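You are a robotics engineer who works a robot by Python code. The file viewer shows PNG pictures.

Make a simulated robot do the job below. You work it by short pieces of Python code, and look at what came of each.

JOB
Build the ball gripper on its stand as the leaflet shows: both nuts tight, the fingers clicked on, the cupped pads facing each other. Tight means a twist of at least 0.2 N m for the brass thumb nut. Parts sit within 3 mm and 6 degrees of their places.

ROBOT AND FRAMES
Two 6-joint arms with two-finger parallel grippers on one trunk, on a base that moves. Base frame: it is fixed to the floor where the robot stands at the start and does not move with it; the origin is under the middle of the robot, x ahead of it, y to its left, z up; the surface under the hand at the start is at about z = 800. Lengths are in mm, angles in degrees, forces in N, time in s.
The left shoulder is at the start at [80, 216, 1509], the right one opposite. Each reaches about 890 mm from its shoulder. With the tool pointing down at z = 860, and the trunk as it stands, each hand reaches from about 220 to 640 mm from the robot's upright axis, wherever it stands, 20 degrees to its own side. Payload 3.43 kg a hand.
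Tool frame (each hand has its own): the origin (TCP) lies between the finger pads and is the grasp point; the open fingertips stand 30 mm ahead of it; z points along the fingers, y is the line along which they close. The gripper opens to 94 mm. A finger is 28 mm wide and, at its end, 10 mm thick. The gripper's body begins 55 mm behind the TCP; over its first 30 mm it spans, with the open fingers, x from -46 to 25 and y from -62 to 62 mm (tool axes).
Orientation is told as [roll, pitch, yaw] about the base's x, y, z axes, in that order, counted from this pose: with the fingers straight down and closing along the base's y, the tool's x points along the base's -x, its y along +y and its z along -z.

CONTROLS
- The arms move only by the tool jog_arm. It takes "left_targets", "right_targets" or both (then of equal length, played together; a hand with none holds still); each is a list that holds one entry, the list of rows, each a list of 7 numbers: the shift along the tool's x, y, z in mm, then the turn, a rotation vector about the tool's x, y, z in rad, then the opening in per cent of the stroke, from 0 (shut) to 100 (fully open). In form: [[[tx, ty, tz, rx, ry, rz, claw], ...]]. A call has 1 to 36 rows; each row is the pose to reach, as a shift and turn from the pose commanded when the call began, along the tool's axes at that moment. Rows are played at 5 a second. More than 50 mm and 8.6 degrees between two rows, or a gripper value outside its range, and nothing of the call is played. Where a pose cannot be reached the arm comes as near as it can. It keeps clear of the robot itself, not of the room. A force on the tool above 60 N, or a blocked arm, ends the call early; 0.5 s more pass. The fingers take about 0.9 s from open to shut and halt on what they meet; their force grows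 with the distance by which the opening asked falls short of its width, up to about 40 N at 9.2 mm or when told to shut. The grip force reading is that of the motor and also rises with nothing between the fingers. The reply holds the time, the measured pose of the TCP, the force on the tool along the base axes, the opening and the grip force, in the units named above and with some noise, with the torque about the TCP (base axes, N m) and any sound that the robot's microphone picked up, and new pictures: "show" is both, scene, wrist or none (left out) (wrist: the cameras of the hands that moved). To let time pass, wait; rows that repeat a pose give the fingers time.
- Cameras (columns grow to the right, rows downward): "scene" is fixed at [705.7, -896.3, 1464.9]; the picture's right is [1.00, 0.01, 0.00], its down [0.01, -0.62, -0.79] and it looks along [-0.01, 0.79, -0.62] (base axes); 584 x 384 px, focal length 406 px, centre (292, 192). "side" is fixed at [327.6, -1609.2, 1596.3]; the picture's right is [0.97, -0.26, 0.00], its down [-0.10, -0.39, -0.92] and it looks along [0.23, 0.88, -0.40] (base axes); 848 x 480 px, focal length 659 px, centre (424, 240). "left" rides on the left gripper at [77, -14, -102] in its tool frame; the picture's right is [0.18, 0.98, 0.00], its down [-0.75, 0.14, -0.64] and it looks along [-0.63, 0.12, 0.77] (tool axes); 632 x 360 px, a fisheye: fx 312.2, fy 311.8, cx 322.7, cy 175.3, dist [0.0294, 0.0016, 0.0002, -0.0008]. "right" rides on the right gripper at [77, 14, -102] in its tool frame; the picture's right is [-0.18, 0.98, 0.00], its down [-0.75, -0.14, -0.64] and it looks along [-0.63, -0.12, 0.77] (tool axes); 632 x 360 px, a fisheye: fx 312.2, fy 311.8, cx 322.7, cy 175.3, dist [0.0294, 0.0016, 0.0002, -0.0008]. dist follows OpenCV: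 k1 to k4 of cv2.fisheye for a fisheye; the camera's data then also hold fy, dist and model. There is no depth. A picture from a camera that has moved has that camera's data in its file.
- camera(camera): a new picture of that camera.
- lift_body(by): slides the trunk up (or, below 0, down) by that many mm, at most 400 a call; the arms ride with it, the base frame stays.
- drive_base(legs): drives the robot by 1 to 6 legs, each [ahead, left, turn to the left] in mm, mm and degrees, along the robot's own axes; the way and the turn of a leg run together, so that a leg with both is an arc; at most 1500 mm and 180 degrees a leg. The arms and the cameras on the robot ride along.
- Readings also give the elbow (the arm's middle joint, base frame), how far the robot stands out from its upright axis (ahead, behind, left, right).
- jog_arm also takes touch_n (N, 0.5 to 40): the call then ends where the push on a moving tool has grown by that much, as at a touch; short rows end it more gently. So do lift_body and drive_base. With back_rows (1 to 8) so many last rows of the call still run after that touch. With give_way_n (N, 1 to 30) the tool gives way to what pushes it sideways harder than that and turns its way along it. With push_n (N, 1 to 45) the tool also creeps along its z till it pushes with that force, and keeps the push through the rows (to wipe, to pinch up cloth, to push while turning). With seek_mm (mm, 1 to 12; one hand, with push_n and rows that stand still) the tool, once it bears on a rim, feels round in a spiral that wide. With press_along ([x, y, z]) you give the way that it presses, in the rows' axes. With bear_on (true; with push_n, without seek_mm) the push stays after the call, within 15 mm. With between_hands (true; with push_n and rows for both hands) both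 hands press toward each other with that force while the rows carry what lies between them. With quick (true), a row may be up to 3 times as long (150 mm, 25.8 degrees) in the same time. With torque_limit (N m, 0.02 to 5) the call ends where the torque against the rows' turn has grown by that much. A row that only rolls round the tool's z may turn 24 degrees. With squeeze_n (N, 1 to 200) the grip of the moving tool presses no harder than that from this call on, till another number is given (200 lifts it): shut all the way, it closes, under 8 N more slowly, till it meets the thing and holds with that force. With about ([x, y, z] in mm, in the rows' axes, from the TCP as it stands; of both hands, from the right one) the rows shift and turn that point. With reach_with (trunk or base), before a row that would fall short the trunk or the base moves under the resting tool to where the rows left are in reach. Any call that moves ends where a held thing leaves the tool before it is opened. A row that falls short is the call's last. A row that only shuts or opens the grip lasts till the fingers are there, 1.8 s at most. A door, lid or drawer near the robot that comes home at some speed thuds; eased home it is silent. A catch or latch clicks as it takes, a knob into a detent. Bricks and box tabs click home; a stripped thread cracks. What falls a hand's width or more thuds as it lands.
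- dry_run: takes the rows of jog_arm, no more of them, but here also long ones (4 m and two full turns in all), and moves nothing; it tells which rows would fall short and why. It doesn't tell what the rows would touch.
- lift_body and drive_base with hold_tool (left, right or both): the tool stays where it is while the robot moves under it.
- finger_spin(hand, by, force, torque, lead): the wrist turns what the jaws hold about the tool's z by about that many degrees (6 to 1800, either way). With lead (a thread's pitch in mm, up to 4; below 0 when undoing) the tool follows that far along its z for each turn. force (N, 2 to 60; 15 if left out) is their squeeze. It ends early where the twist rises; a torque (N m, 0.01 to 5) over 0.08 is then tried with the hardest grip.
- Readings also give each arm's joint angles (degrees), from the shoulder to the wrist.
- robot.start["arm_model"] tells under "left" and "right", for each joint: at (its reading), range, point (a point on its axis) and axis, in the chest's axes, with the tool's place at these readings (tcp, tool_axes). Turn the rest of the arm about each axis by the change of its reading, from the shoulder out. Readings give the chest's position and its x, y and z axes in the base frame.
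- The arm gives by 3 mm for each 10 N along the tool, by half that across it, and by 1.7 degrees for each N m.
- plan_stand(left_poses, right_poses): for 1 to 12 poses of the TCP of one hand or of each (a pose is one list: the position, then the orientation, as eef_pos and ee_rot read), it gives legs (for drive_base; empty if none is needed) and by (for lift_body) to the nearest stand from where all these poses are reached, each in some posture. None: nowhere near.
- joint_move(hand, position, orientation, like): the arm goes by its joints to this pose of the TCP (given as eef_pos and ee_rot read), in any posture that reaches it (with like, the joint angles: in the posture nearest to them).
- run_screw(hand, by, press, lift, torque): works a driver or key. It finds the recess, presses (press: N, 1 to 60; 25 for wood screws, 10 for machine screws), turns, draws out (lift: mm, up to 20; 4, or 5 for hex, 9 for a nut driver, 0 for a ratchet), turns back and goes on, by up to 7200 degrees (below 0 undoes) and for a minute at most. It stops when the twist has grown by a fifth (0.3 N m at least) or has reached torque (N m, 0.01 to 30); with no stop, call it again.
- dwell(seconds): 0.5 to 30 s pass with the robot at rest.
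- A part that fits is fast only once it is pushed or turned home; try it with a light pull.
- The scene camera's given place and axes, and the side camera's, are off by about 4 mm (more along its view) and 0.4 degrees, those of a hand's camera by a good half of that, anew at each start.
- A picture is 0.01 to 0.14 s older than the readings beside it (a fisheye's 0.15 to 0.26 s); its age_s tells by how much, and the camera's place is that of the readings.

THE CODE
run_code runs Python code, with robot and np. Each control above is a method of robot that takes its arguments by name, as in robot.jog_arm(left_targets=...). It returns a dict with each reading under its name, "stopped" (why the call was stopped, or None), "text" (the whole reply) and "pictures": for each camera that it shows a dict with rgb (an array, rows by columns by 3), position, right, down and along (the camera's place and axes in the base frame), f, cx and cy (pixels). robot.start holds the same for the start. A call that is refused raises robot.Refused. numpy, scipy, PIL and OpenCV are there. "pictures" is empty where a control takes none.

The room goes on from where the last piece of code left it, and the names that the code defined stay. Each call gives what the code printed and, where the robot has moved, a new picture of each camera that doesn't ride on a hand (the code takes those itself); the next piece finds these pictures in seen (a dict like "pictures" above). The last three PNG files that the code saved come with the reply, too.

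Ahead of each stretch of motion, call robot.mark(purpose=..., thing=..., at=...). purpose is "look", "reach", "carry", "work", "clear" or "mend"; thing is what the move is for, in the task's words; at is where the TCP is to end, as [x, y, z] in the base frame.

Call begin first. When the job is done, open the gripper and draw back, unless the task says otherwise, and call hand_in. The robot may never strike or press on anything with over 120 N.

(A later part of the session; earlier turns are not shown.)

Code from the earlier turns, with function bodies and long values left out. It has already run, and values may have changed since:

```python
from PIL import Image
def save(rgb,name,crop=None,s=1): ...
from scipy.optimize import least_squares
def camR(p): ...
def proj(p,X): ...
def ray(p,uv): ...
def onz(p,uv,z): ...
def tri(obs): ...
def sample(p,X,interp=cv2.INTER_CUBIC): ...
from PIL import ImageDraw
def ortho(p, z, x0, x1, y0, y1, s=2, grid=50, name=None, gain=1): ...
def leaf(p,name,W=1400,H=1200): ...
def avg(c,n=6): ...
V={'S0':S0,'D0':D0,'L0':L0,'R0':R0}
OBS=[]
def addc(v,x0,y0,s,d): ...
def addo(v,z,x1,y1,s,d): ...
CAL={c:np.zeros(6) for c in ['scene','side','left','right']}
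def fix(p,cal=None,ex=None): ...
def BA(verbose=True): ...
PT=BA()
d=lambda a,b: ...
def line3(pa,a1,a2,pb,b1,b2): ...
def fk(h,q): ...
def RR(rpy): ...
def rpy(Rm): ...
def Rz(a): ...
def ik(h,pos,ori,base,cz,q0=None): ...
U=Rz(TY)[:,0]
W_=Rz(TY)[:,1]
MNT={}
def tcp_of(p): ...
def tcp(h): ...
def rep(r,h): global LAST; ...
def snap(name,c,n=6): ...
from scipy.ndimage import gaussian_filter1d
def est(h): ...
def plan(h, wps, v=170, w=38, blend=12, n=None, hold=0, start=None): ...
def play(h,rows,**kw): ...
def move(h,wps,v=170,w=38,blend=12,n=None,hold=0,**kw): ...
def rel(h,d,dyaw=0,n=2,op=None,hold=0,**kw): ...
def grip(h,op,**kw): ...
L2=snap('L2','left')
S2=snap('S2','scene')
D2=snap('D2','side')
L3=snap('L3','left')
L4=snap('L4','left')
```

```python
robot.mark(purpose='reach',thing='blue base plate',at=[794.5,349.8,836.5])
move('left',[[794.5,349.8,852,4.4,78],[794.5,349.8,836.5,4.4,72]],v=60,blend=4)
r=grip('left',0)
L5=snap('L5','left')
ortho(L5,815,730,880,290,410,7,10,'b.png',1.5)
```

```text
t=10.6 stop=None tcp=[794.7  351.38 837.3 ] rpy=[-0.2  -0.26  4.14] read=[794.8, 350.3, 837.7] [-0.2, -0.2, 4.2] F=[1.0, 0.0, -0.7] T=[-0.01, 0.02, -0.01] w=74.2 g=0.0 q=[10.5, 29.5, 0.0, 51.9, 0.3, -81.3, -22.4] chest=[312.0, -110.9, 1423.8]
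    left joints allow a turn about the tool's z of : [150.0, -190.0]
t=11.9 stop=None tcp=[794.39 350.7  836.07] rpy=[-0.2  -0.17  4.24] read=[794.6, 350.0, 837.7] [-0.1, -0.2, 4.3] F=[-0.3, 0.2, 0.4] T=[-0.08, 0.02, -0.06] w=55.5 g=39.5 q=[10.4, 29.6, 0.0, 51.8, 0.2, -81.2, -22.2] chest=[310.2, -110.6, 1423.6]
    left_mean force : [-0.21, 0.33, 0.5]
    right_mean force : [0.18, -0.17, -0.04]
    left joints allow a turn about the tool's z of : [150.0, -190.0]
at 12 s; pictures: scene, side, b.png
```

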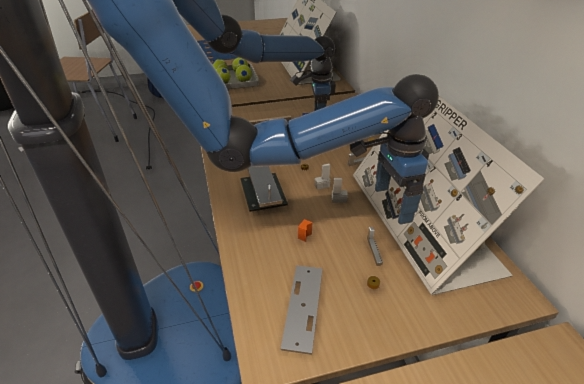

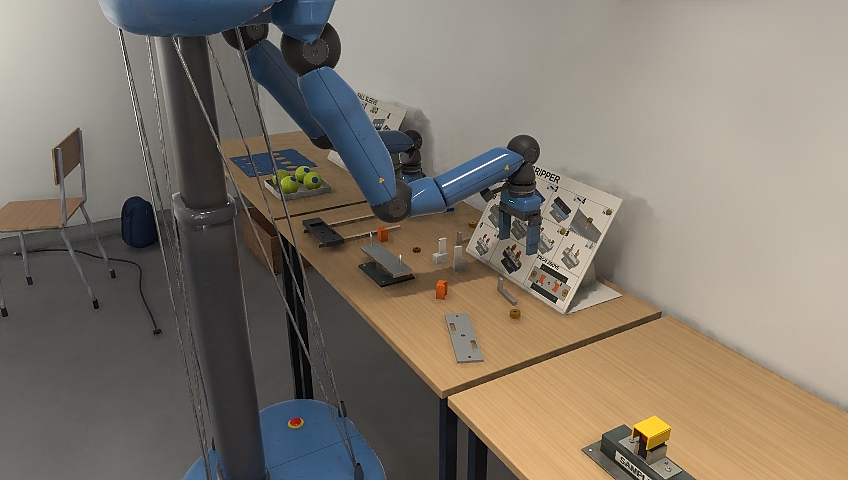

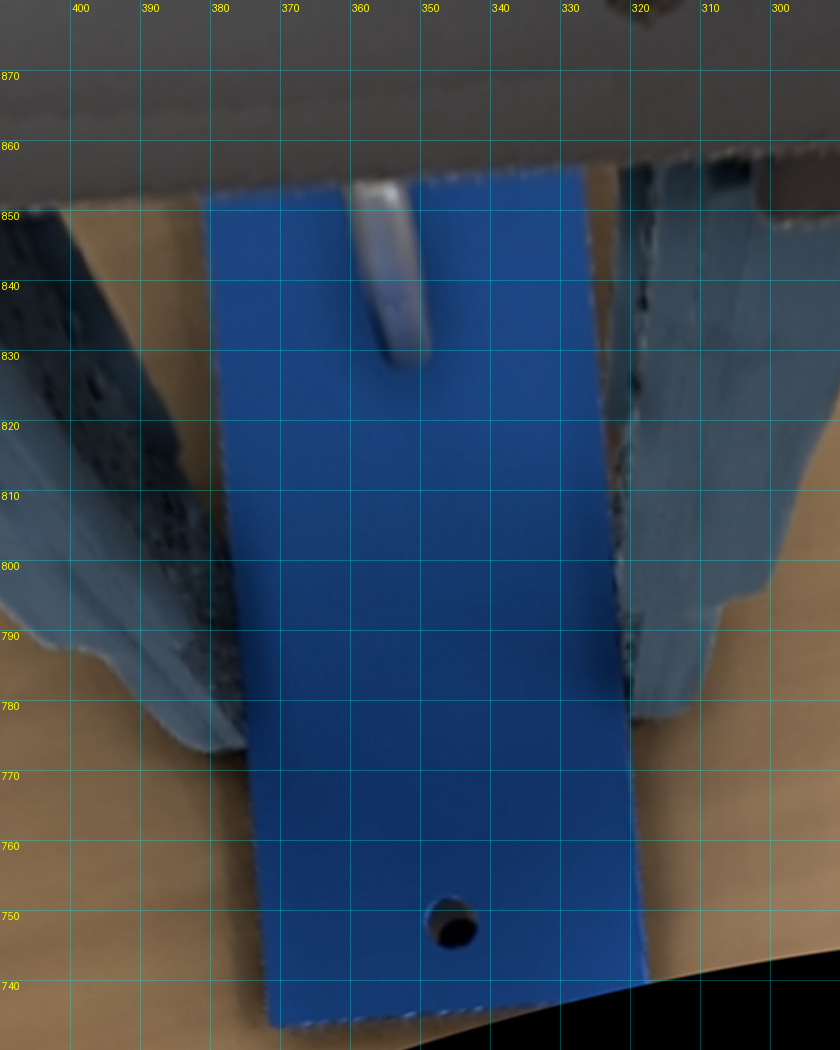

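```python
def virt(p,pos,yaw,ori=None):
    m,Rc=MNT[p['cam']]; Rt=RR([0,0,yaw] if ori is None else ori); q=dict(p); q['raw']=(np.array(pos,float)+Rt@m,Rc@Rt.T); return fix(q)
SC=np.array([622.4,-56.7,0])
def sp(u,v,z): return SC+u*U+v*W_+[0,0,z]
def draw(p,segs,name=None,crop=None,s=2,gain=1,cols=None,flip=None,im=None):
    flip=p['cam'] in('left','right') if flip is None else flip
    H,Wd=p['rgb'].shape[:2]; crop=crop or (0,0,Wd,H)
    if im is None:
        a=np.clip(p['rgb']*gain,0,255).astype(np.uint8); a=a[::-1,::-1] if flip else a
        im=Image.fromarray(a).crop(crop); im=im.resize((int(im.width*s),int(im.height*s)),Image.BICUBIC)
    d=ImageDraw.Draw(im)
    for j,sg in enumerate(segs):
        sg=np.array(sg,float); X=np.concatenate([np.linspace(a,b,8) for a,b in zip(sg[:-1],sg[1:])]); uv=proj(p,X)
        if flip: uv=np.array([Wd,H])-uv
        d.line([tuple(x) for x in (uv-crop[:2])*s],fill=cols or (255,0,0))
    if name: im.save(name)
    return im
stand=[[sp(-28,-98,846),sp(28,-98,846),sp(28,98,846),sp(-28,98,846),sp(-28,-98,846)],[sp(0,85,846),sp(0,85,892)],[sp(0,-85,846),sp(0,-85,892)]]
im=None
for (u,v,z),c in [((45,45,985),(255,0,0)),((45,60,1000),(0,255,0)),((70,45,985),(255,255,0))]:
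    im=draw(virt(L5,sp(u,v,z),-74.3),stand,'a.png',cols=c,im=im)
```

```text
at 12 s; pictures: a.png
```

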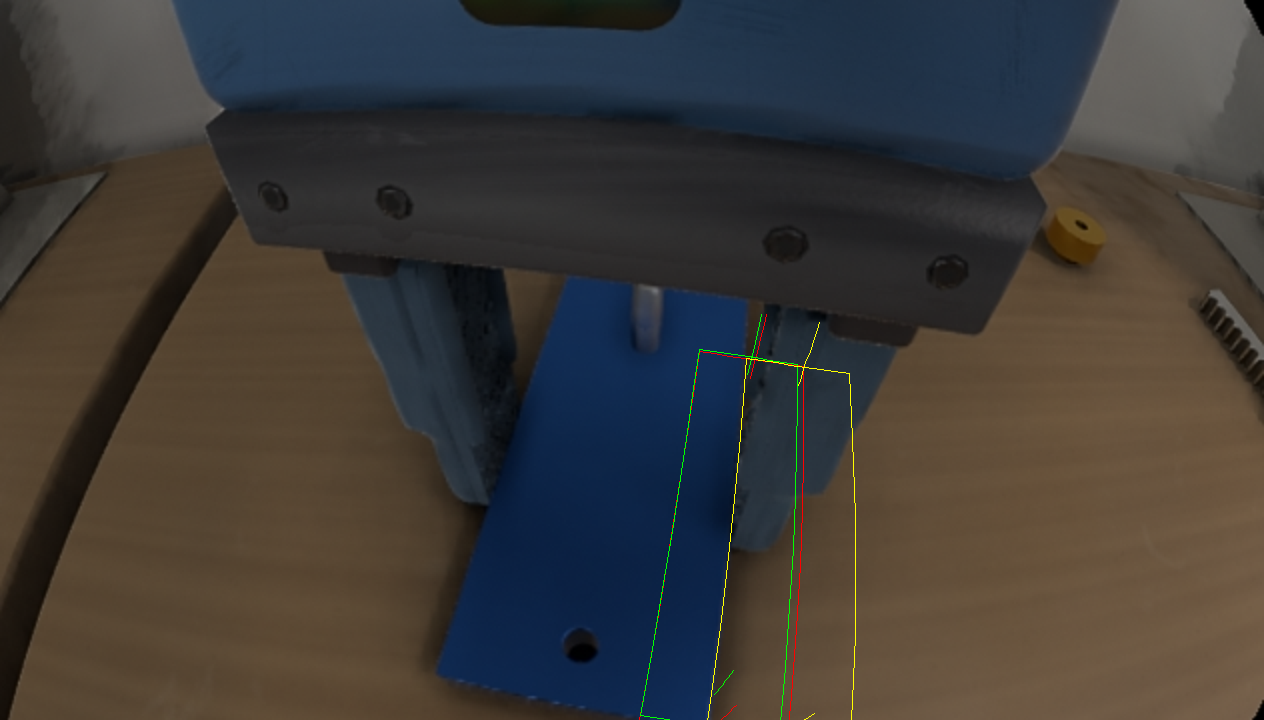

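```python
robot.mark(purpose='carry',thing='blue base plate',at=[612,-20,878])
r=robot.lift_body(by=85); rep(r,'left')
move('left',[[*sp(128,82,980),-74.3,0]])
L6=snap('L6','left')
draw(L6,stand,'a.png',gain=1.3)
ortho(L6,846,540,700,-170,60,6,10,'b.png',1.3)
```

```text
t=13.5 stop=None tcp=[794.99 349.75 921.38] rpy=[-0.13 -0.16  4.18] read=[795.2, 348.4, 921.1] [-0.2, -0.1, 4.2] F=[-0.3, 0.5, -2.6] T=[-0.01, 0.14, 0.01] w=55.5 g=40.0 q=[10.4, 29.6, 0.0, 51.6, 0.2, -81.1, -22.2] chest=[311.1, -110.4, 1508.8]
t=16.6 stop=None tcp=[725.13  57.98 981.13] rpy=[ 5.000e-02  2.100e-01 -7.388e+01] read=[724.0, 56.7, 979.7] [0.1, 0.1, -73.7] F=[-0.1, 0.0, -3.7] T=[0.15, 0.05, 0.01] w=55.5 g=39.7 q=[-25.0, 7.1, 0.0, 95.2, -0.2, -102.3, -64.9] chest=[311.3, -110.5, 1508.8]
    left joints allow a turn about the tool's z of : [100.0, -230.0]
at 17 s; pictures: scene, side, a.png, b.png
```

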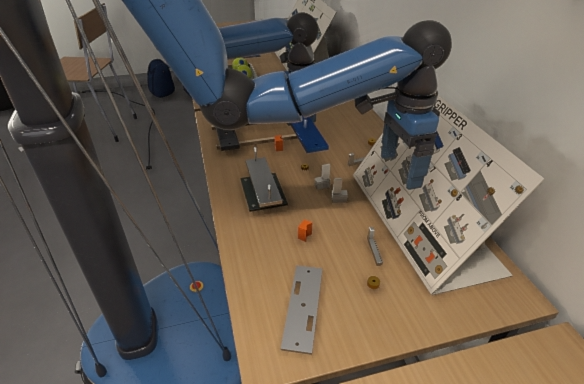

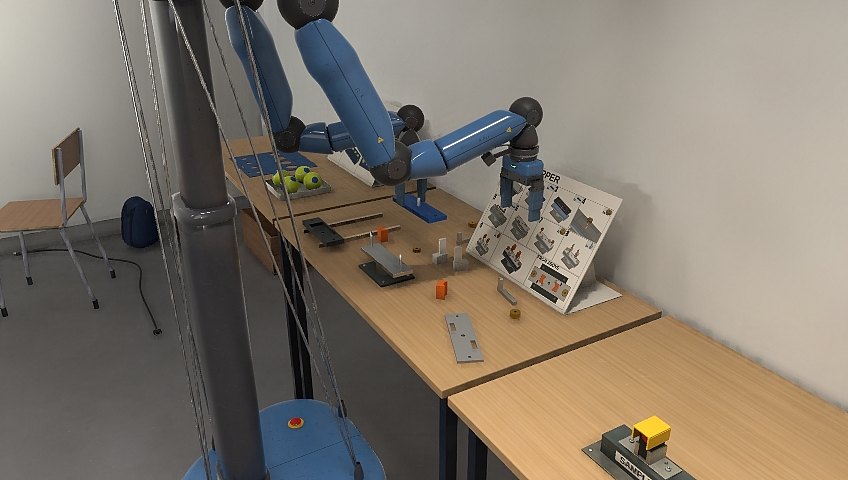

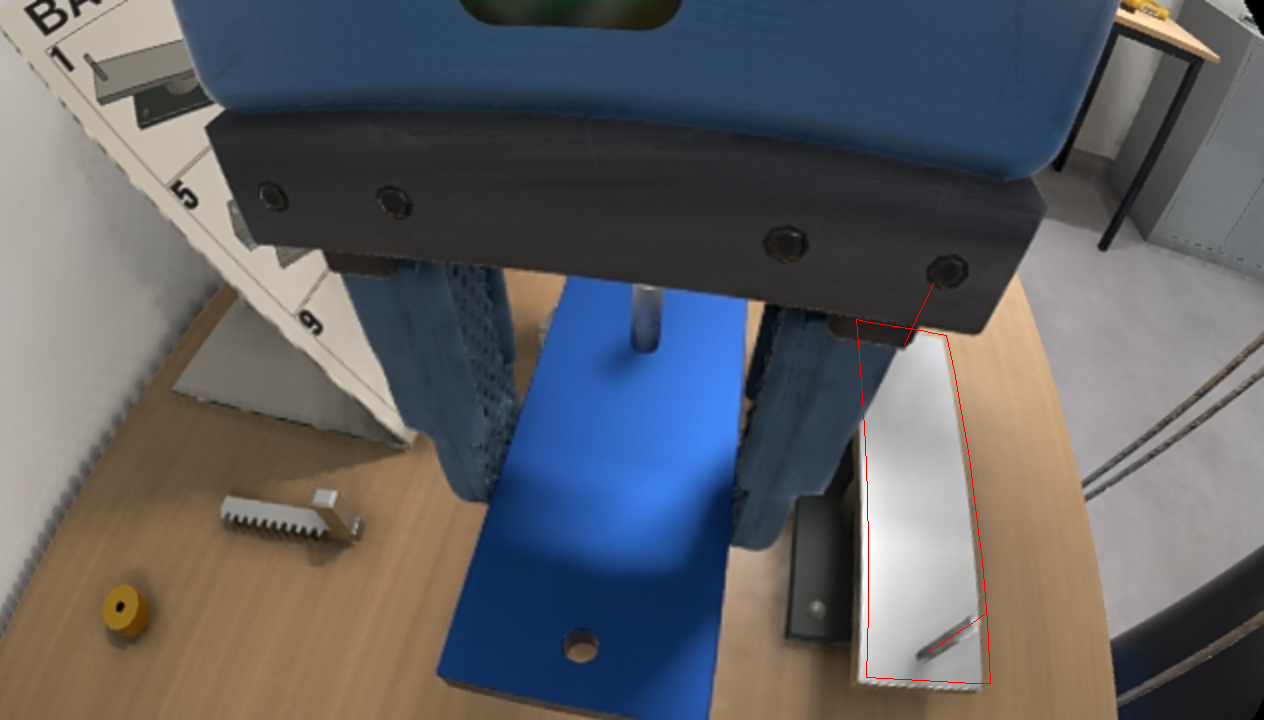

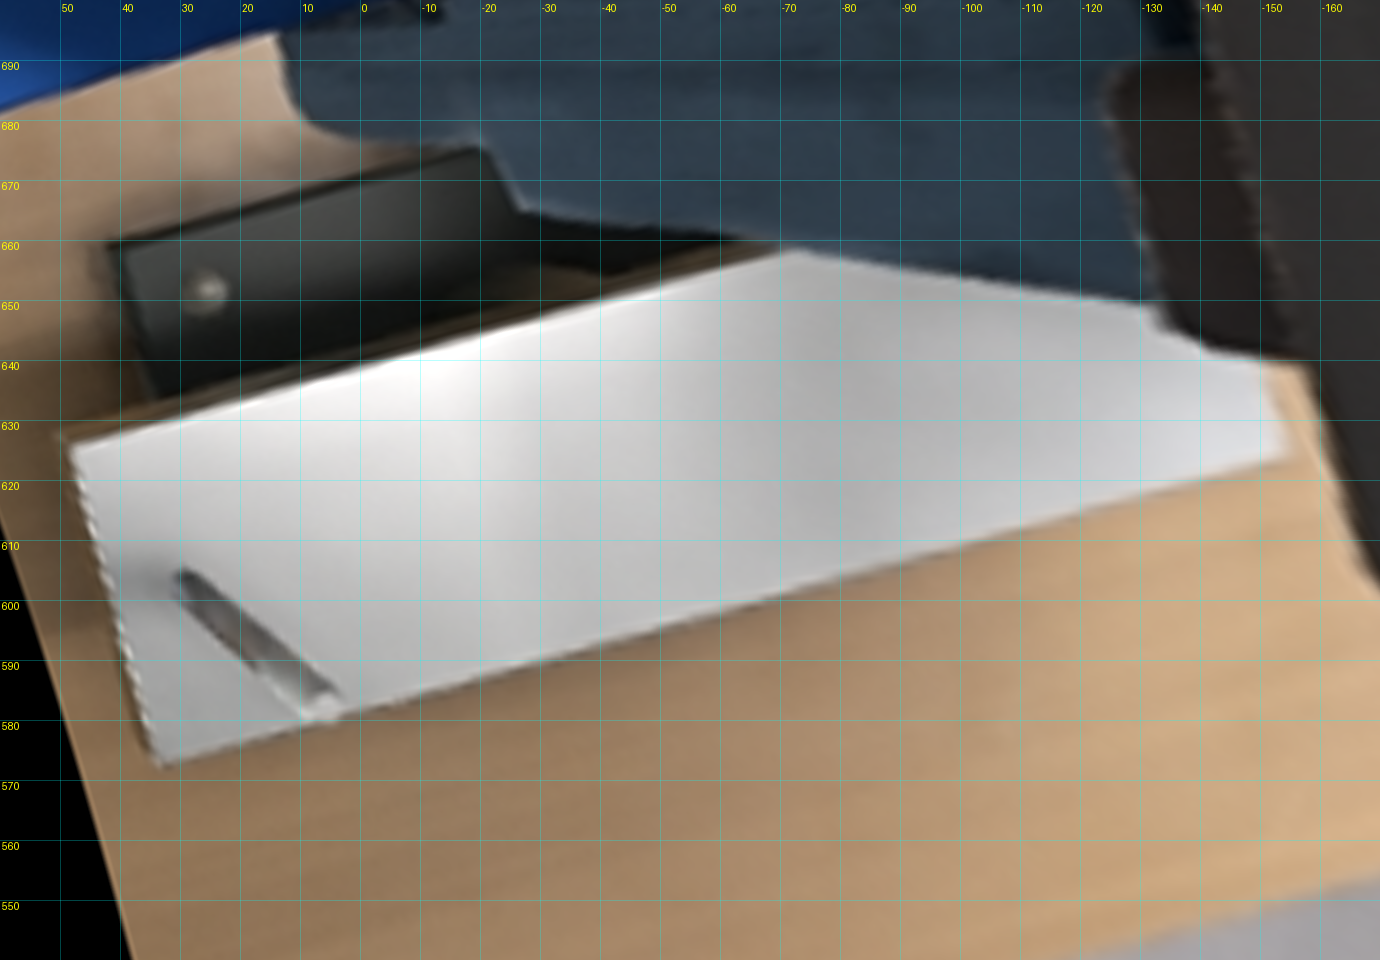

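```python
from scipy.ndimage import map_coordinates
PAR={};PRI={};OB=[]
def par(n,v,sd=None,mean=None):
    PAR[n]=np.atleast_1d(np.array(v,float))
    if sd is not None: PRI[n]=(PAR[n].copy() if mean is None else np.array(mean,float),np.array(sd,float))
for c in CAL: par('cal_'+c,CAL[c],np.array([3,3,5,.3,.3,.3])*(1 if c in('scene','side') else .55),np.zeros(6))
def cray(p,uv): return camR(p)@ray(p,uv)
def vpar(v):
    if V[v]['cam'] in('left','right') and 'v_'+v not in PAR: par('v_'+v,np.zeros(6),[.6,.6,.6,.07,.07,.07])
def opt(v,fn,uv,sd=.5,tag=''): vpar(v); OB.append(('pt',v,fn,cray(V[v],uv),sd,tag))
def oln(v,fn,uvs,sd=.6,tag=''):
    if len(uvs): vpar(v); OB.append(('ln',v,fn,np.array([cray(V[v],u) for u in uvs]),sd,tag))
def samp(p,uv): return np.stack([map_coordinates(p['rgb'][...,c],[uv[...,1]-.5,uv[...,0]-.5],order=1,mode='nearest') for c in range(3)],-1)
def edge(p,A,B,n=8,hw=3,t0=.06,t1=.94,wv=None,thr=3):
    A=np.array(A,float);B=np.array(B,float); out=[]; H,Wd=p['rgb'].shape[:2]
    for t in np.linspace(t0,t1,n):
        c=proj(p,A+(B-A)*t); tg=proj(p,A+(B-A)*(t+.01))-c; tg/=np.linalg.norm(tg); nm=np.array([-tg[1],tg[0]])
        if not(2<c[0]<Wd-2 and 2<c[1]<H-2): continue
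        s=np.arange(-hw-1,hw+1.01,.1); pr=samp(p,c+s[:,None,None]*nm+np.linspace(-2,2,9)[None,:,None]*tg).mean(1)
        g=gaussian_filter1d(pr,5,axis=0,order=1,mode='nearest')*10; g=np.linalg.norm(g,axis=1) if wv is None else np.abs(g@np.array(wv,float))
        g[:10]=0;g[-10:]=0; i=g.argmax()
        if g[i]>thr and 10<i<len(s)-11: out.append(c+s[i]*nm)
    return out
def blob(p,uv,r=4):
    uv=np.array(uv,float)
    for it in range(4):
        g=np.stack(np.meshgrid(np.arange(-r,r+.01,.25),np.arange(-r,r+.01,.25)),-1); m=np.linalg.norm(g,axis=-1)<=r
        I=samp(p,uv+g).sum(-1); bg=np.median(I[m&(np.linalg.norm(g,axis=-1)>r-1)]); w=np.clip((bg-I)/(bg-I[m].min())-.25,0,.4)*m
        uv=uv+(g*w[...,None]).sum((0,1))/w.sum()
    return uv
def view(v,P_=None):
    P_=P_ or PAR; return fix(V[v],P_['cal_'+V[v]['cam']],P_.get('v_'+v))
def resid(P_,obs):
    Wv={}; out=[]
    for kind,v,fn,d,sd,tag in obs:
        if v not in Wv: q=view(v,P_); Wv[v]=(q['position'],camR(q),q['f'])
        o,Rm,f=Wv[v]; c=(np.array(fn(P_))-o)@Rm.T
        if kind=='pt': out.append((c/np.linalg.norm(c)-d)*f/sd)
        else: nn=np.cross(c[0],c[1]); out.append(d@nn/np.linalg.norm(nn)*f/sd)
    return out
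def solve(free=None,obs=None,show=(),bad=2.0):
    free=free or list(PAR); obs=OB if obs is None else obs; ix=np.cumsum([0]+[len(PAR[n]) for n in free])
    def un(x): P_=dict(PAR); P_.update({n:x[ix[i]:ix[i+1]] for i,n in enumerate(free)}); return P_
    def f(x):
        P_=un(x); r_=np.concatenate(resid(P_,obs)); r_=np.sign(r_)*np.sqrt(4*np.log1p(r_**2/4))
        return np.concatenate([r_]+[(P_[n]-PRI[n][0])/PRI[n][1] for n in free if n in PRI])
    s=least_squares(f,np.concatenate([PAR[n] for n in free]),x_scale='jac',max_nfev=25,ftol=1e-4); PAR.update(un(s.x))
    sd=np.sqrt(np.abs(np.diag(np.linalg.pinv(s.jac.T@s.jac))))
    for i,n in enumerate(free):
        if n in show or show=='all': print(n,PAR[n].round(2),'+-',sd[ix[i]:ix[i+1]].round(2))
    for o,r_ in zip(obs,resid(PAR,obs)):
        if np.sqrt((r_**2).mean())>bad*.7: print('  off',o[1],o[5],(r_*o[4]).round(1))
    for c in CAL: CAL[c]=PAR['cal_'+c]
    for v in V: V[v]=view(v)
np.set_printoptions(suppress=True,linewidth=200)
def body(n,loc):  # pose [x,y,z,yaw]
    loc=np.array(loc,float); return lambda P_: P_[n][:3]+loc@Rz(P_[n][3]).T
fl=lambda a,b,s=2,x0=0,y0=0: np.array([632-x0-a/s,360-y0-b/s])
par('stand',[623,-55,845,15.7]); par('sdim',[28,98,46],[.3,1,3])
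def st(a,b,c=0): return lambda P_: P_['stand'][:3]+Rz(P_['stand'][3])@(np.array([a,b,c])*P_['sdim'])
def stud(sg,c): return lambda P_: P_['stand'][:3]+Rz(P_['stand'][3])@np.array([0,85*sg,c*P_['sdim'][2]])
par('blue0',[882,272,813,3.4]); par('blue1',[832,352,813,4.4]); par('cover0',[724,-414,807,81.6]); par('hous0',[487.5,227,828,105.3])
def b1(loc): loc=np.array(loc,float); return lambda P_: np.r_[P_['blue1'][:2],P_['blue0'][2]]+loc@Rz(P_['blue1'][3]).T
FN=dict(Lb=stud(1,0),Lt=stud(1,1),Rb=stud(-1,0),Rt=stud(-1,1),pFL=st(1,1),pFR=st(1,-1),pNL=st(-1,1),pNR=st(-1,-1),
 bF=body('blue0',[85,0,0]),bN=body('blue0',[-85,0,0]),cL=body('cover0',[85,0,0]),cM=body('cover0',[0,0,0]),cR=body('cover0',[-85,0,0]),hL=body('hous0',[85,0,0]),hR=body('hous0',[-85,0,0]))
for n in ['nA','nB','pin','sNL','sNR']: par(n,PT[n]); FN[n]=(lambda n:lambda P_:P_[n])(n)
for v,k,uv in OBS:
    if k not in FN: continue
    if k in('cL','cM','cR','hL','hR','nB') or (k in('nA','bF','bN') and v!='L0'): opt(v,FN[k],blob(V[v],uv,5.5 if (v=='L0' and k[0]=='h') else 3.5 if k[0]=='c' else 2.5),.3,k)
    else: opt(v,FN[k],uv,.8,k)
for v,ab in [('L1',(737.5,397.5)),('L3',(1046,269.5)),('L5',(1081.5,225.5)),('L6',(119.5,606.5)),('R1',(52,491))]: opt(v,FN['nA'],blob(V[v],fl(*ab),3 if v=='R1' else 4.5),.3,'nA')
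opt('L1',FN['bF'],blob(V['L1'],fl(631,337.5),4.5),.3,'bF'); opt('L1',FN['bN'],blob(V['L1'],fl(524.5,524.5),5),.3,'bN')
opt('L3',b1([-85,0,0]),proj(L3,[930-1095.5/6,420-445/6,815]),.4,'b1'); opt('L5',b1([-85,0,0]),proj(L5,[880-922.5/7,410-451.5/7,815]),.4,'b1')
opt('L3',b1([-3,0,0]),proj(L3,[930-619/6,420-408/6,815]),.8,'b1pin'); opt('L5',b1([-3,0,0]),proj(L5,[880-368/7,410-409/7,815]),.8,'b1pin')
for v,c,yw,hwid,lo,hi,f_ in [('L1',(885,273.2),3.4,28,-95,95,lambda l:body('blue0',l)),('L3',(831,352.4),4.4,27.1,-75,50,b1),('L5',(831,351.9),4.4,27.1,-88,18,b1)]:
    for sg in(1,-1):
        A,B=[np.r_[c,815]+Rz(yw)@[x,sg*hwid,0] for x in(lo,hi)]
        oln(v,f_([[-90,28*sg,0],[90,28*sg,0]]),edge(V[v],A,B,8,2.5,wv=[0,0,1] if v=='L1' else None),tag='blue edge')
o6=lambda a,b:np.array([700-b/6,60-a/6,846])
two=lambda f,g:(lambda P_:[f(P_),g(P_)])
oln('L6',two(st(-1,1),st(-1,-1)),edge(L6,o6(160,765),o6(1288,455),12,2),.4,'near')
oln('L6',two(st(1,1),st(1,-1)),edge(L6,o6(72,446),o6(790,250),8,2),.5,'far')
opt('L6',st(1,1),proj(L6,o6(71,446)),.7,'pFL');opt('L6',st(-1,1),proj(L6,o6(160,767)),.7,'pNL');opt('L6',st(-1,-1),proj(L6,o6(1292,454)),.7,'pNR')
opt('L6',stud(1,0),proj(L6,o6(188,584)),.7,'Lb');opt('L6',stud(1,1),proj(L6,o6(325,707)),.7,'Lt')
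import time; t=time.time()
solve(show='all'); print(time.time()-t)
```

```text
cal_scene [ 0.85 -0.81 -6.16 -0.29  0.32  0.03] +- [1.96 2.17 2.25 0.11 0.1  0.13]
cal_side [ 0.77  1.32 -3.82 -0.12 -0.26  0.09] +- [2.41 2.35 3.39 0.08 0.08 0.14]
cal_left [ 0.19  1.49  0.94 -0.03 -0.06 -0.18] +- [0.91 1.11 1.38 0.11 0.1  0.08]
cal_right [ 0.68  0.29  4.47 -0.04 -0.1   0.11] +- [1.07 1.18 1.56 0.12 0.11 0.09]
stand [626.29 -55.86 843.52  15.49] +- [0.72 0.72 1.55 0.14]
sdim [27.61 97.49 45.76] +- [0.13 0.36 0.65]
blue0 [887.07 275.67 810.37   3.58] +- [0.92 0.81 1.68 0.19]
blue1 [   835.6     353.88 -13009.26      4.52] +- [0.83 0.83 0.   0.14]
cover0 [ 727.48 -415.48  805.11   81.68] +- [0.96 0.99 1.57 0.21]
hous0 [490.69 227.99 825.07 105.5 ] +- [0.85 0.91 1.78 0.18]
nA [950.05 187.76 814.33] +- [1.03 0.75 1.73]
nB [ 871.1  -365.6   817.31] +- [1.43 2.56 2.74]
pin [738.28  55.24 808.78] +- [1.38 1.31 2.05]
sNL [575.21 -12.53 807.9 ] +- [1.08 1.14 1.93]
sNR [ 605.21 -120.14  807.57] +- [1.1  1.16 1.91]
v_L0 [ 0.06  0.19  0.3  -0.03 -0.02 -0.  ] +- [0.54 0.5  0.52 0.06 0.06 0.06]
v_R0 [ 0.23 -0.25 -0.03  0.02  0.02 -0.01] +- [0.57 0.54 0.57 0.06 0.06 0.06]
v_L1 [ 0.39 -0.52  0.19  0.05  0.04  0.02] +- [0.53 0.51 0.56 0.06 0.06 0.07]
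v_L3 [-0.51  0.73 -0.12 -0.04  0.02 -0.07] +- [0.43 0.41 0.45 0.07 0.06 0.06]
v_L5 [ 0.38 -0.08 -0.68  0.   -0.03  0.07] +- [0.43 0.43 0.44 0.07 0.06 0.06]
v_L6 [-0.28 -0.12  0.35  0.01 -0.02 -0.04] +- [0.57 0.54 0.53 0.07 0.07 0.06]
v_R1 [-0.14  0.29  0.25 -0.03 -0.04  0.03] +- [0.58 0.55 0.58 0.07 0.06 0.06]
  off D0 nA [ 1.  -2.7 -0.1]
  off D0 hR [-0.4 -0.8 -0.1]
  off D0 pNL [-1.9 -2.1 -0.2]
  off S0 nA [ 1.1 -3.1 -0.6]
1.9626638889312744
at 17 s; pictures: none, as the robot has not moved
```

```python
PAR['blue1'][2]=0; PRI['blue1']=(PAR['blue1'].copy(),np.array([50,50,1,50.]))
OB=[o for o in OB if not(o[1] in('D0','S0') and o[5]=='nA') and not(o[1]=='D0' and o[5]=='pNL')]
def sp(u,v,z): return np.r_[PAR['stand'][:2],z]+Rz(PAR['stand'][3])@[u,v,0]
def tos(X): q=Rz(PAR['stand'][3]).T@(np.array(X)-np.r_[PAR['stand'][:2],0]); return q
def vtool(v):
    p=V[v]; q=fix(p,np.zeros(6),PAR.get('v_'+v)); q['raw']=(q['position'],camR(q)); return tcp_of(q)
def intool(v,X): p,Rt=vtool(v); return (np.array(X)-p)@Rt
print(intool('L5',b1([[-85,0,0],[85,0,0]])(PAR)))
def sortho(p,z,u0,u1,v0,v1,s=6,grid=10,name=None,gain=1,segs=(),org=None,gam=1):
    org=PAR['stand'][[0,1,3]] if org is None else org
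    q=dict(p); Rm=Rz(org[2]); q['position']=Rm.T@(p['position']-[org[0],org[1],0])
    if gam!=1: q['rgb']=255*(p['rgb']/255)**gam
    for k in('right','down','along'): q[k]=Rm.T@p[k]
    im=ortho(q,z,u0,u1,v0,v1,s,grid,None,gain); d=ImageDraw.Draw(im)
    for sg in segs:
        X=(np.array(sg,float)-[org[0],org[1],0])@Rm; o=q['position']; X=o+(X-o)*((z-o[2])/(X[:,2]-o[2]))[:,None]
        d.line([((v1-x[1])*s,(u1-x[0])*s) for x in X],fill=(255,0,0))
    if name: im.save(name)
    return im
def circ(c,r): a=np.linspace(0,2*np.pi,33); return np.array(c)+r*np.c_[np.cos(a),np.sin(a),0*a]
move('left',[[*sp(33,55,936),-74.5,0]],v=130)
L7=snap('L7','left')
draw(L7,[],'a.png',gain=1.3)
sortho(L7,843.5,-50,50,-30,110,9,10,'b.png',1.2,[circ(sp(0,85,843.5),3),circ(sp(0,85,889.3),3)])
```

```text
[[  43.18120437   -0.46995503   26.05035416]
 [-126.81496438    0.57221594   26.51563957]]
t=18.3 stop=None tcp=[643.51   8.06 936.52] rpy=[ -0.12  -0.19 -74.79] read=[641.9, 6.3, 936.0] [-0.1, -0.2, -74.8] F=[-0.4, 1.2, -3.8] T=[0.11, 0.02, 0.01] w=55.5 g=39.7 q=[-35.6, -3.7, 0.0, 99.7, 0.2, -96.0, -55.2] chest=[311.3, -110.8, 1508.8]
    left joints allow a turn about the tool's z of : [110.0, -220.0]
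at 18 s; pictures: scene, side, a.png, b.png
```

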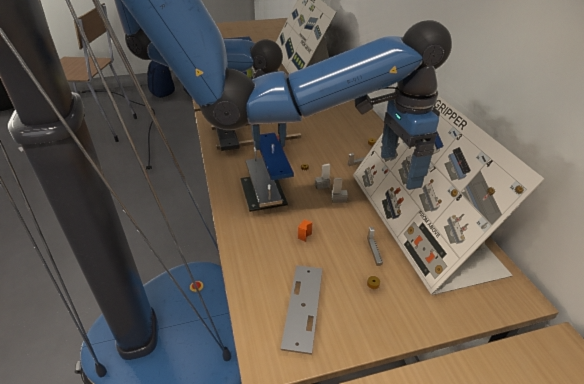

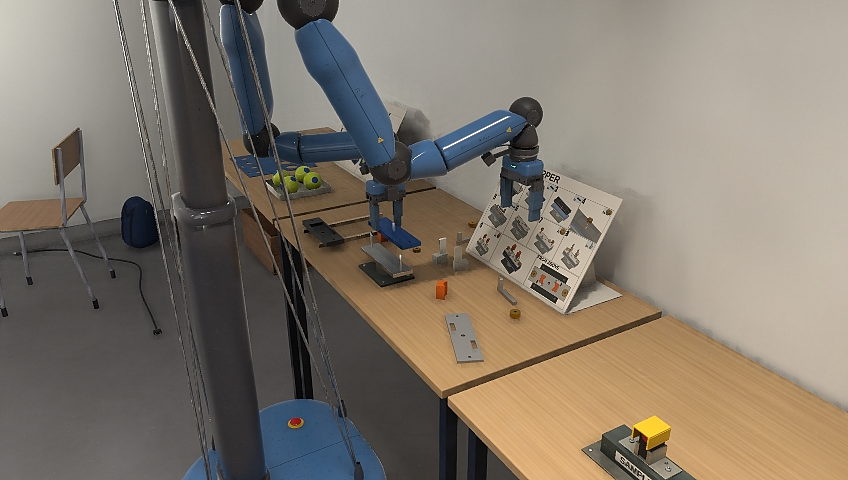

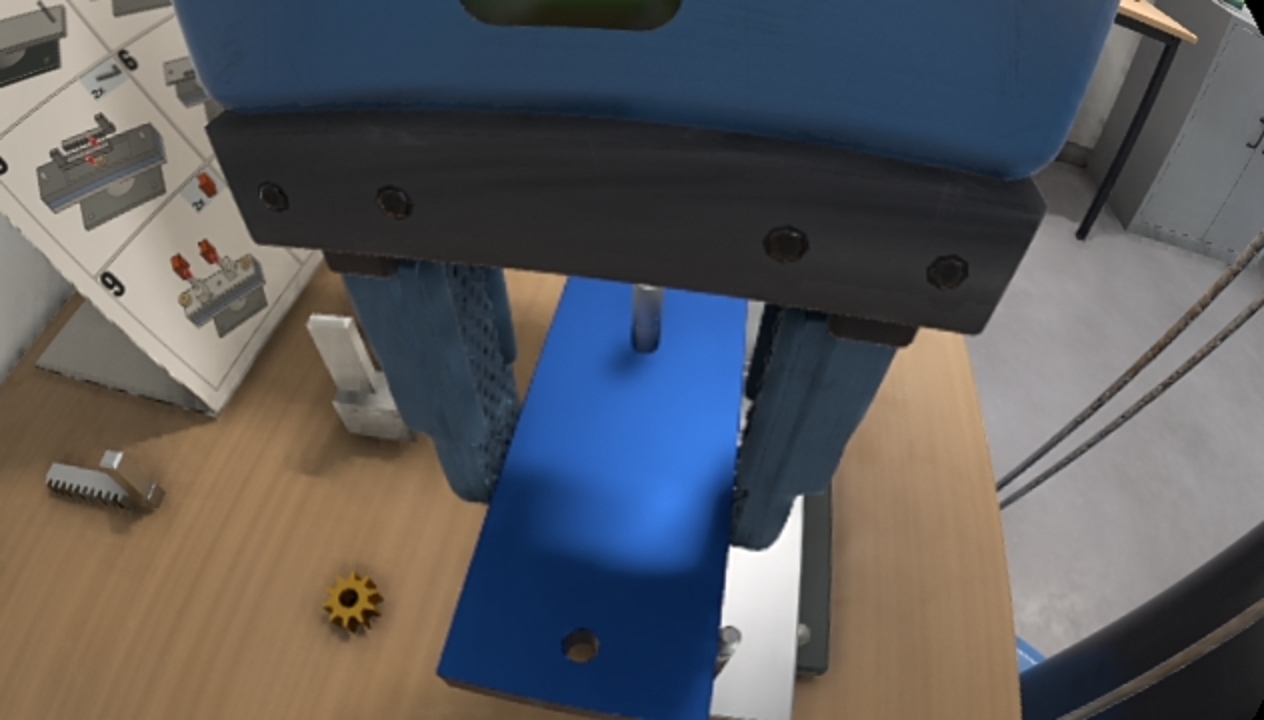

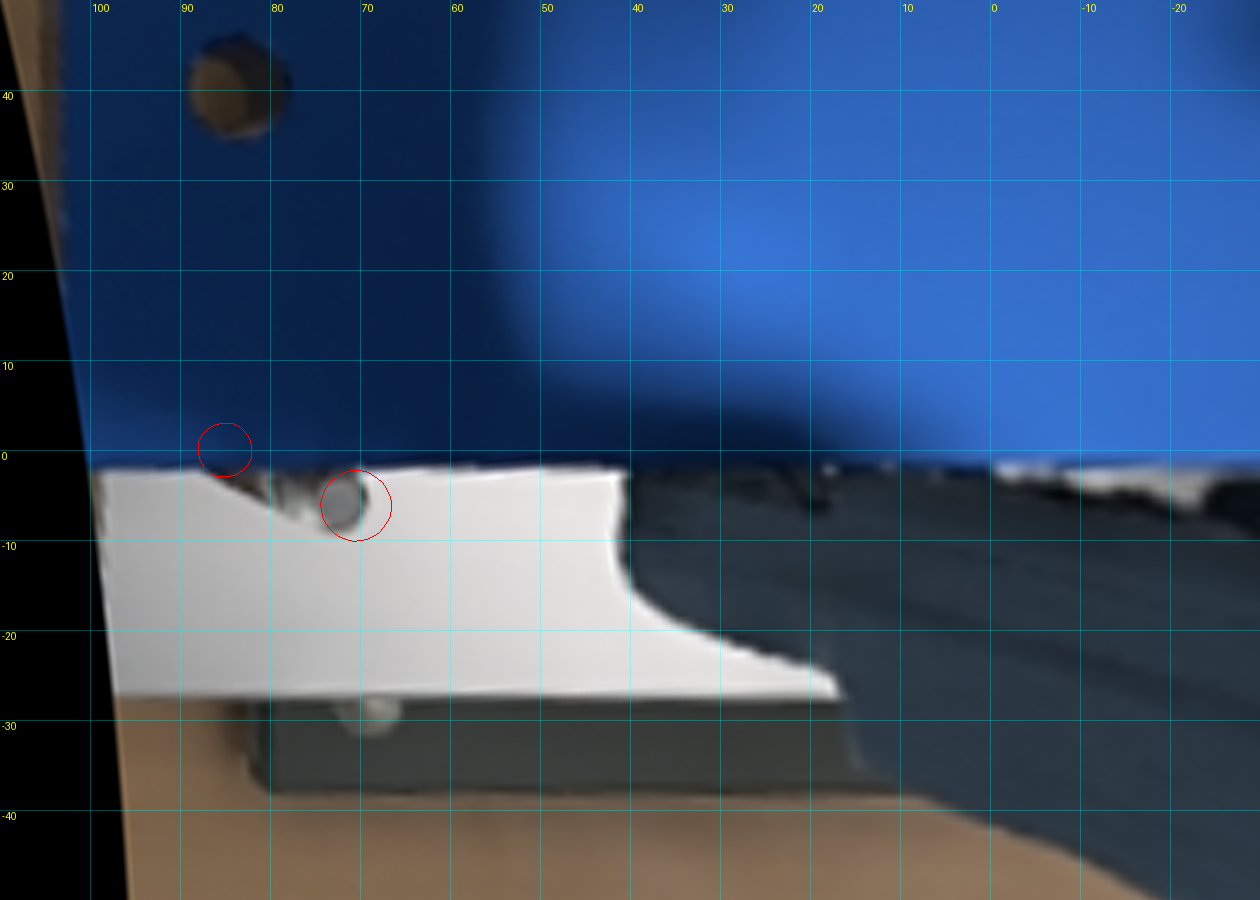

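```python
opt('L7',stud(1,1),proj(L7,sp(-5.5,72.4,843.5)),.4,'Lt')
oln('L7',two(st(-1,1),st(-1,-1)),edge(L7,sp(-27.5,95,843.5),sp(-27.8,18,843.5),8,2),.4,'near')
opt('L7',FN['pin'],blob(L7,fl(348.5,597.5),7),.4,'pin')
solve(show=('stand','sdim','cal_left','v_L7','pin','blue0'))
HB=intool('L5',b1([[-85,0,-10],[85,0,-10]])(PAR)); print(HB)
p,Rt=vtool('L7'); hh=[tos(p+Rt@x) for x in HB]; print(tos(p),rpy(Rt),hh)
def align(v,H,T):
    # H: two points in tool frame, T: their targets (stand u,v) -> world shift and yaw change
    p,Rt=vtool(v); a=(np.array(H)@Rt.T)[:,:2]; b=np.array([sp(*t,0)[:2] for t in T])
    ang=lambda d:np.degrees(np.arctan2(d[1],d[0])); dy=(ang(b[1]-b[0])-ang(a[1]-a[0])+180)%360-180
    d=b.mean(0)-Rz(dy)[:2,:2]@a.mean(0)-p[:2]; return d,dy,p[2]
d,dy,z=align('L7',HB,[(0,85),(0,-85)]); print(d,dy,z)
rel('left',[*d,930-z],dy,n=4)
L8=snap('L8','left')
p,Rt=vtool('L8'); hh=[tos(p+Rt@x) for x in HB]; print(hh)
zt=PAR['stand'][2]+PAR['sdim'][2]
sortho(L8,zt,-50,50,-10,110,10,10,'a.png',1.5,[circ(sp(0,85,zt),2.3),circ(p+Rt@HB[0],3.7)])
S8=snap('S8','scene');D8=snap('D8','side')
def rect(p,Rt,c,ax,hl,hw):
    ax=np.array(ax)/np.linalg.norm(ax); ay=np.cross([0,0,1],ax); return [p+Rt@(c+a*hl*ax+b*hw*ay) for a,b in[(1,1),(1,-1),(-1,-1),(-1,1),(1,1)]]
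sg=[rect(p,Rt,HB.mean(0)-[0,0,10],HB[0]-HB[1],98,28),circ(p+Rt@(HB[1]-[0,0,10]),3.7),[sp(0,-85,843.5),sp(0,-85,zt)]]
draw(S8,sg,'b.png',(235,130,300,215),12); draw(D8,sg,'c.png',(350,215,430,295),12)
```

```text
cal_left [ 0.14  2.05  1.11 -0.02 -0.05 -0.15] +- [0.81 1.09 1.34 0.11 0.1  0.08]
stand [626.45 -55.59 843.78  15.45] +- [0.63 0.62 1.53 0.13]
sdim [27.62 97.45 45.39] +- [0.12 0.36 0.61]
blue0 [887.23 275.67 810.54   3.56] +- [0.83 0.76 1.67 0.19]
pin [738.5   55.49 808.84] +- [1.01 0.76 1.97]
v_L7 [-0.26  0.43  0.29 -0.02  0.01 -0.01] +- [0.48 0.48 0.54 0.07 0.07 0.07]
  off D0 hR [-0.4 -0.8 -0.1]
[[  42.70288361   -0.34693199   35.85508069]
 [-127.29346713    0.66205863   36.32696352]]
[ 33.26673961  56.22780732 936.60122105] [ -0.11716218  -0.20731287 -74.7710558 ] [array([ 33.00922162,  98.80197571, 900.59264829]), array([ 33.36744772, -71.19758826, 900.73380141])]
[-28.22670315 -22.12013659] -0.1207345066282528 936.6012210548296
t=19.4 stop=None tcp=[614.7  -15.69 930.41] rpy=[ -0.03  -0.09 -74.73] read=[614.2, -15.4, 929.1] [0.0, -0.1, -74.8] F=[-0.9, -0.5, -3.5] T=[0.13, 0.04, -0.01] w=55.5 g=39.5 q=[-41.1, -6.4, 0.0, 101.3, 0.1, -94.8, -49.7] chest=[311.0, -110.8, 1508.8]
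    left joints allow a turn about the tool's z of : [120.0, -220.0]
[array([ -0.92939781,  84.23733247, 894.4918796 ]), array([ -0.43433879, -85.76182192, 894.28590916])]
at 19 s; pictures: scene, side, a.png, b.png, c.png
```

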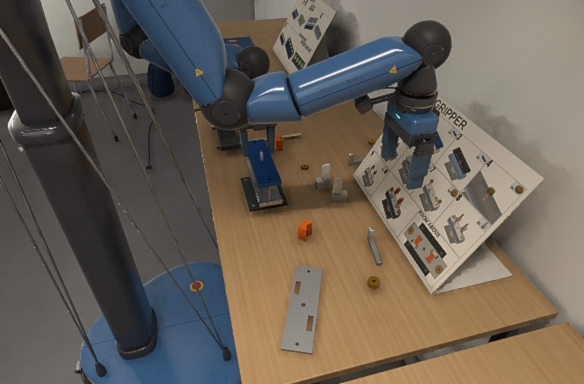

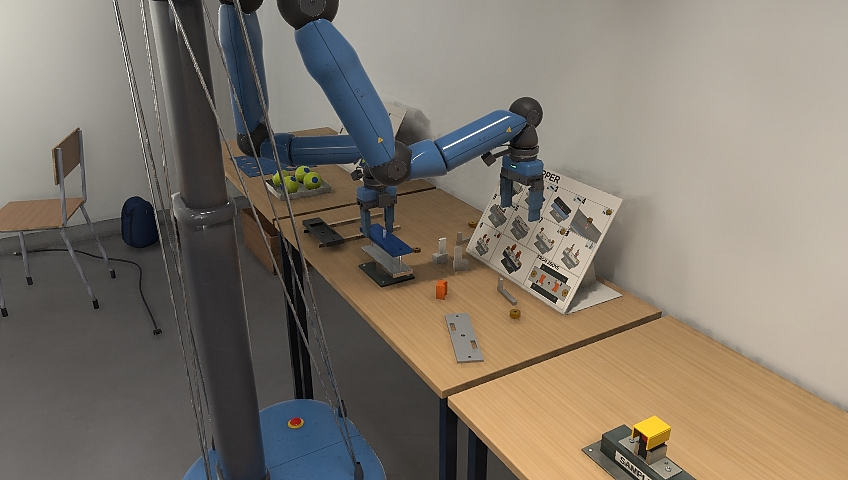

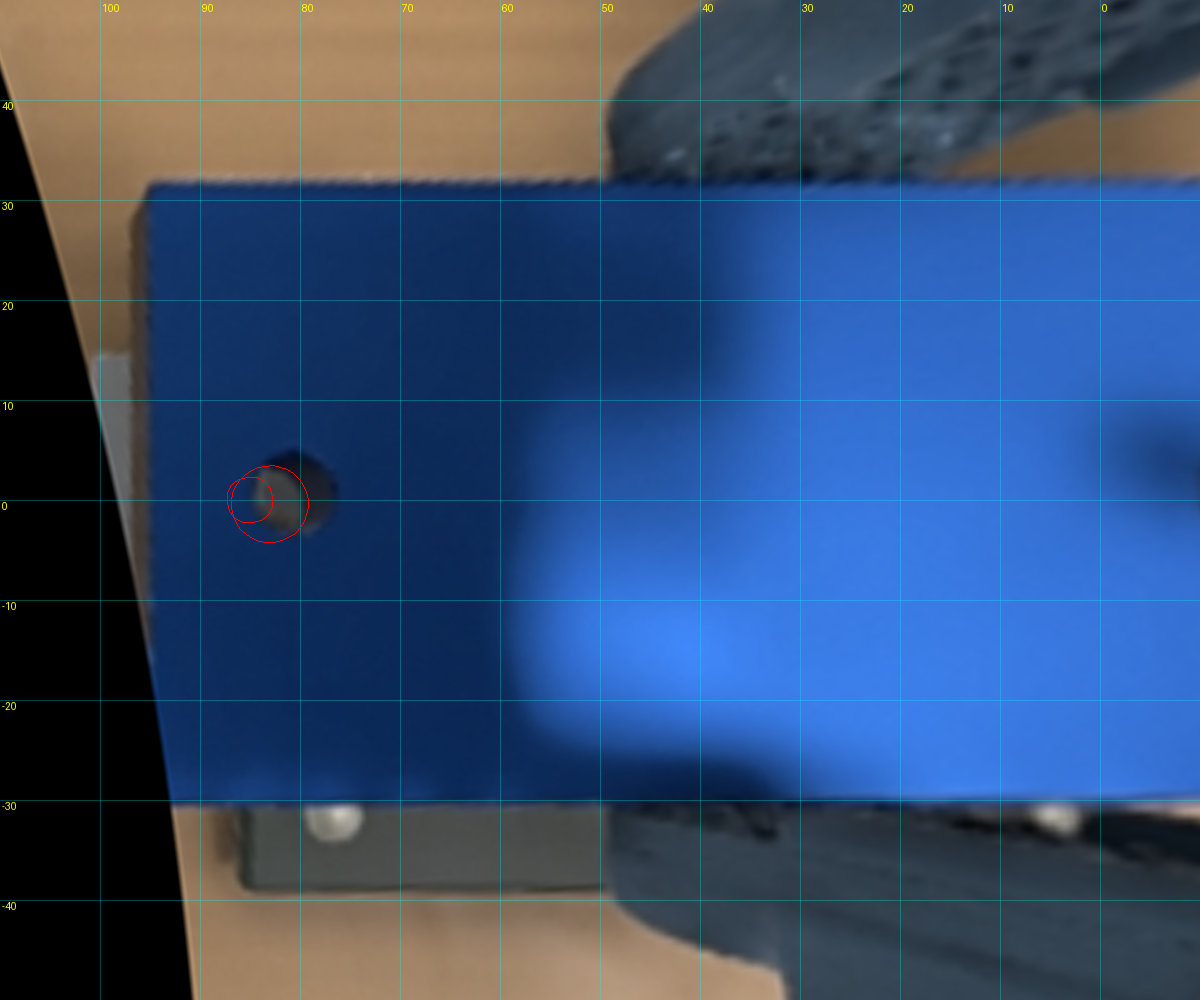

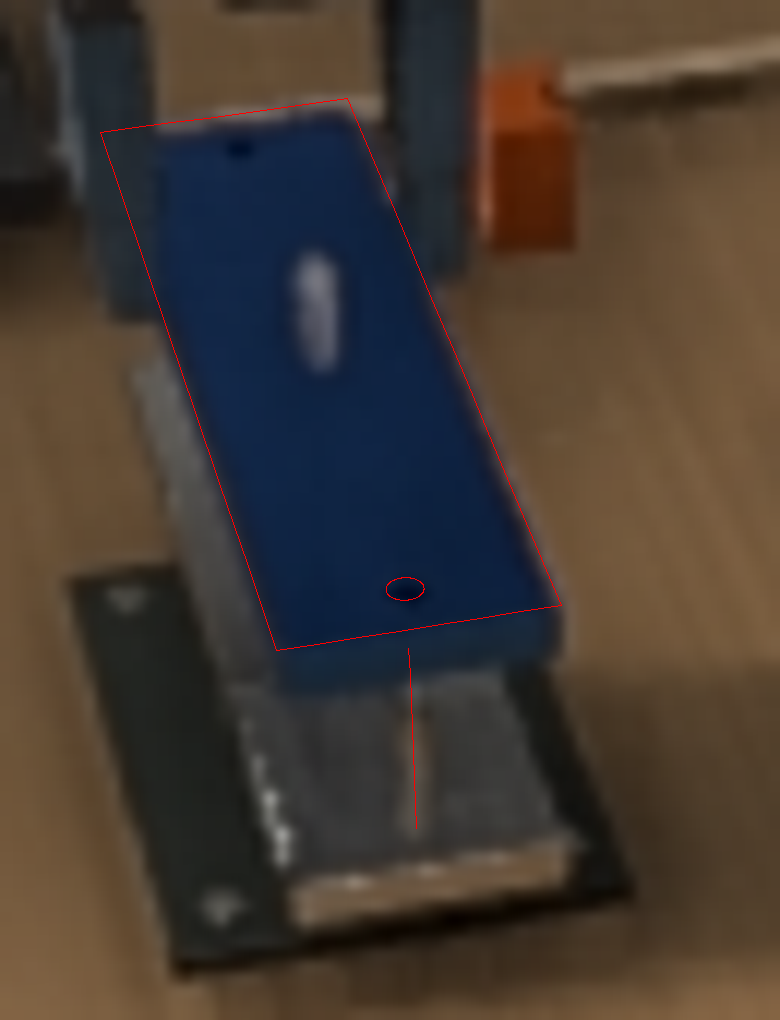

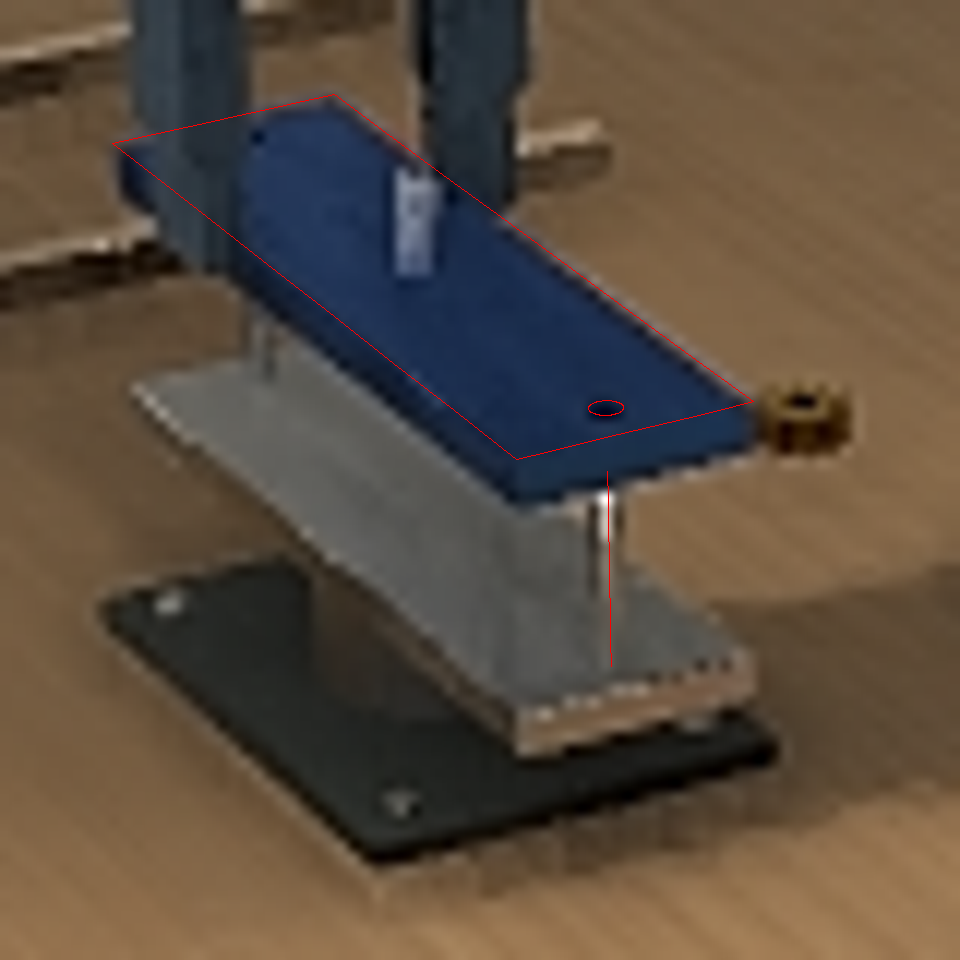

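```python
opt('L8',FN['pin'],blob(L8,proj(L8,PAR['pin']),7),.4,'pin')
opt('L8',FN['sNL'],proj(L8,sp(-31.6,76.6,zt)),.6,'sNL'); opt('L8',FN['sNR'],proj(L8,sp(-31.3,4.0,zt)),.8,'sNR')
opt('L7',FN['sNL'],proj(L7,sp(-28.3,69,843.5)),.8,'sNL')
par('bw',[48.],[2.])
be=lambda P_:[np.r_[P_['stand'][:2],806]+Rz(P_['stand'][3])@[-P_['bw'][0],y,0] for y in(60,-60)]
oln('L7',be,edge(L7,sp(-38.2,78,843.5),sp(-38.2,12,843.5),8,2),.4,'base'); oln('L8',be,edge(L8,sp(-39,83,zt),sp(-39,52,zt),6,2),.4,'base')
solve(show=('stand','cal_left','v_L8','bw'))
d,dy,z=align('L8',HB,[(0,85),(0,-85)]); print(d,dy,z)
if np.linalg.norm(d)<2.5:
    rel('left',[*d,-1.5],dy,n=1)
    r=rel('left',[0,0,-12],n=5,touch_n=4)
```

```text
cal_left [ 0.93  2.06  0.06  0.   -0.09 -0.18] +- [0.77 1.02 1.23 0.1  0.1  0.08]
stand [625.67 -55.55 844.36  15.45] +- [0.6  0.59 1.41 0.13]
v_L8 [ 1.82 -0.43  0.    0.03  0.1   0.05] +- [0.44 0.46 0.49 0.07 0.06 0.07]
bw [50.49] +- [0.43]
  off D0 hR [-0.5 -0.8 -0.1]
[-1.94495849 -0.28556299] -0.19714220399029614 930.0953447524731
t=20.0 stop=None tcp=[614.03 -15.78 928.2 ] rpy=[ -0.14  -0.32 -74.8 ] read=[611.8, -17.4, 928.3] [-0.1, -0.2, -74.8] F=[-0.3, 0.7, -3.6] T=[0.17, 0.06, 0.0] w=55.5 g=40.0 q=[-41.3, -6.6, 0.0, 101.3, 0.2, -94.5, -49.5] chest=[311.1, -110.7, 1508.8]
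    left joints allow a turn about the tool's z of : [120.0, -220.0]
t=21.1 stop=stopped in row 3 (left hand): the force on the tool changed by as much as was asked; the commanded pose now lies on the row's line, as far along as the tool got tcp=[614.09 -15.03 927.95] rpy=[ -0.11  -0.28 -74.85] read=[612.1, -16.1, 926.6] [-0.1, -0.2, -74.8] F=[0.6, 0.4, -2.8] T=[0.14, 0.04, 0.02] w=55.5 g=39.2 q=[-41.2, -6.7, 0.0, 101.2, 0.2, -94.4, -49.6] chest=[311.5, -110.7, 1508.7]
    left joints allow a turn about the tool's z of : [120.0, -220.0]
    stopped in row 3 (left hand) : the force on the tool changed by as much as was asked; the commanded pose now lies on the row's line, as far along as the tool got
at 21 s; pictures: scene, side
```

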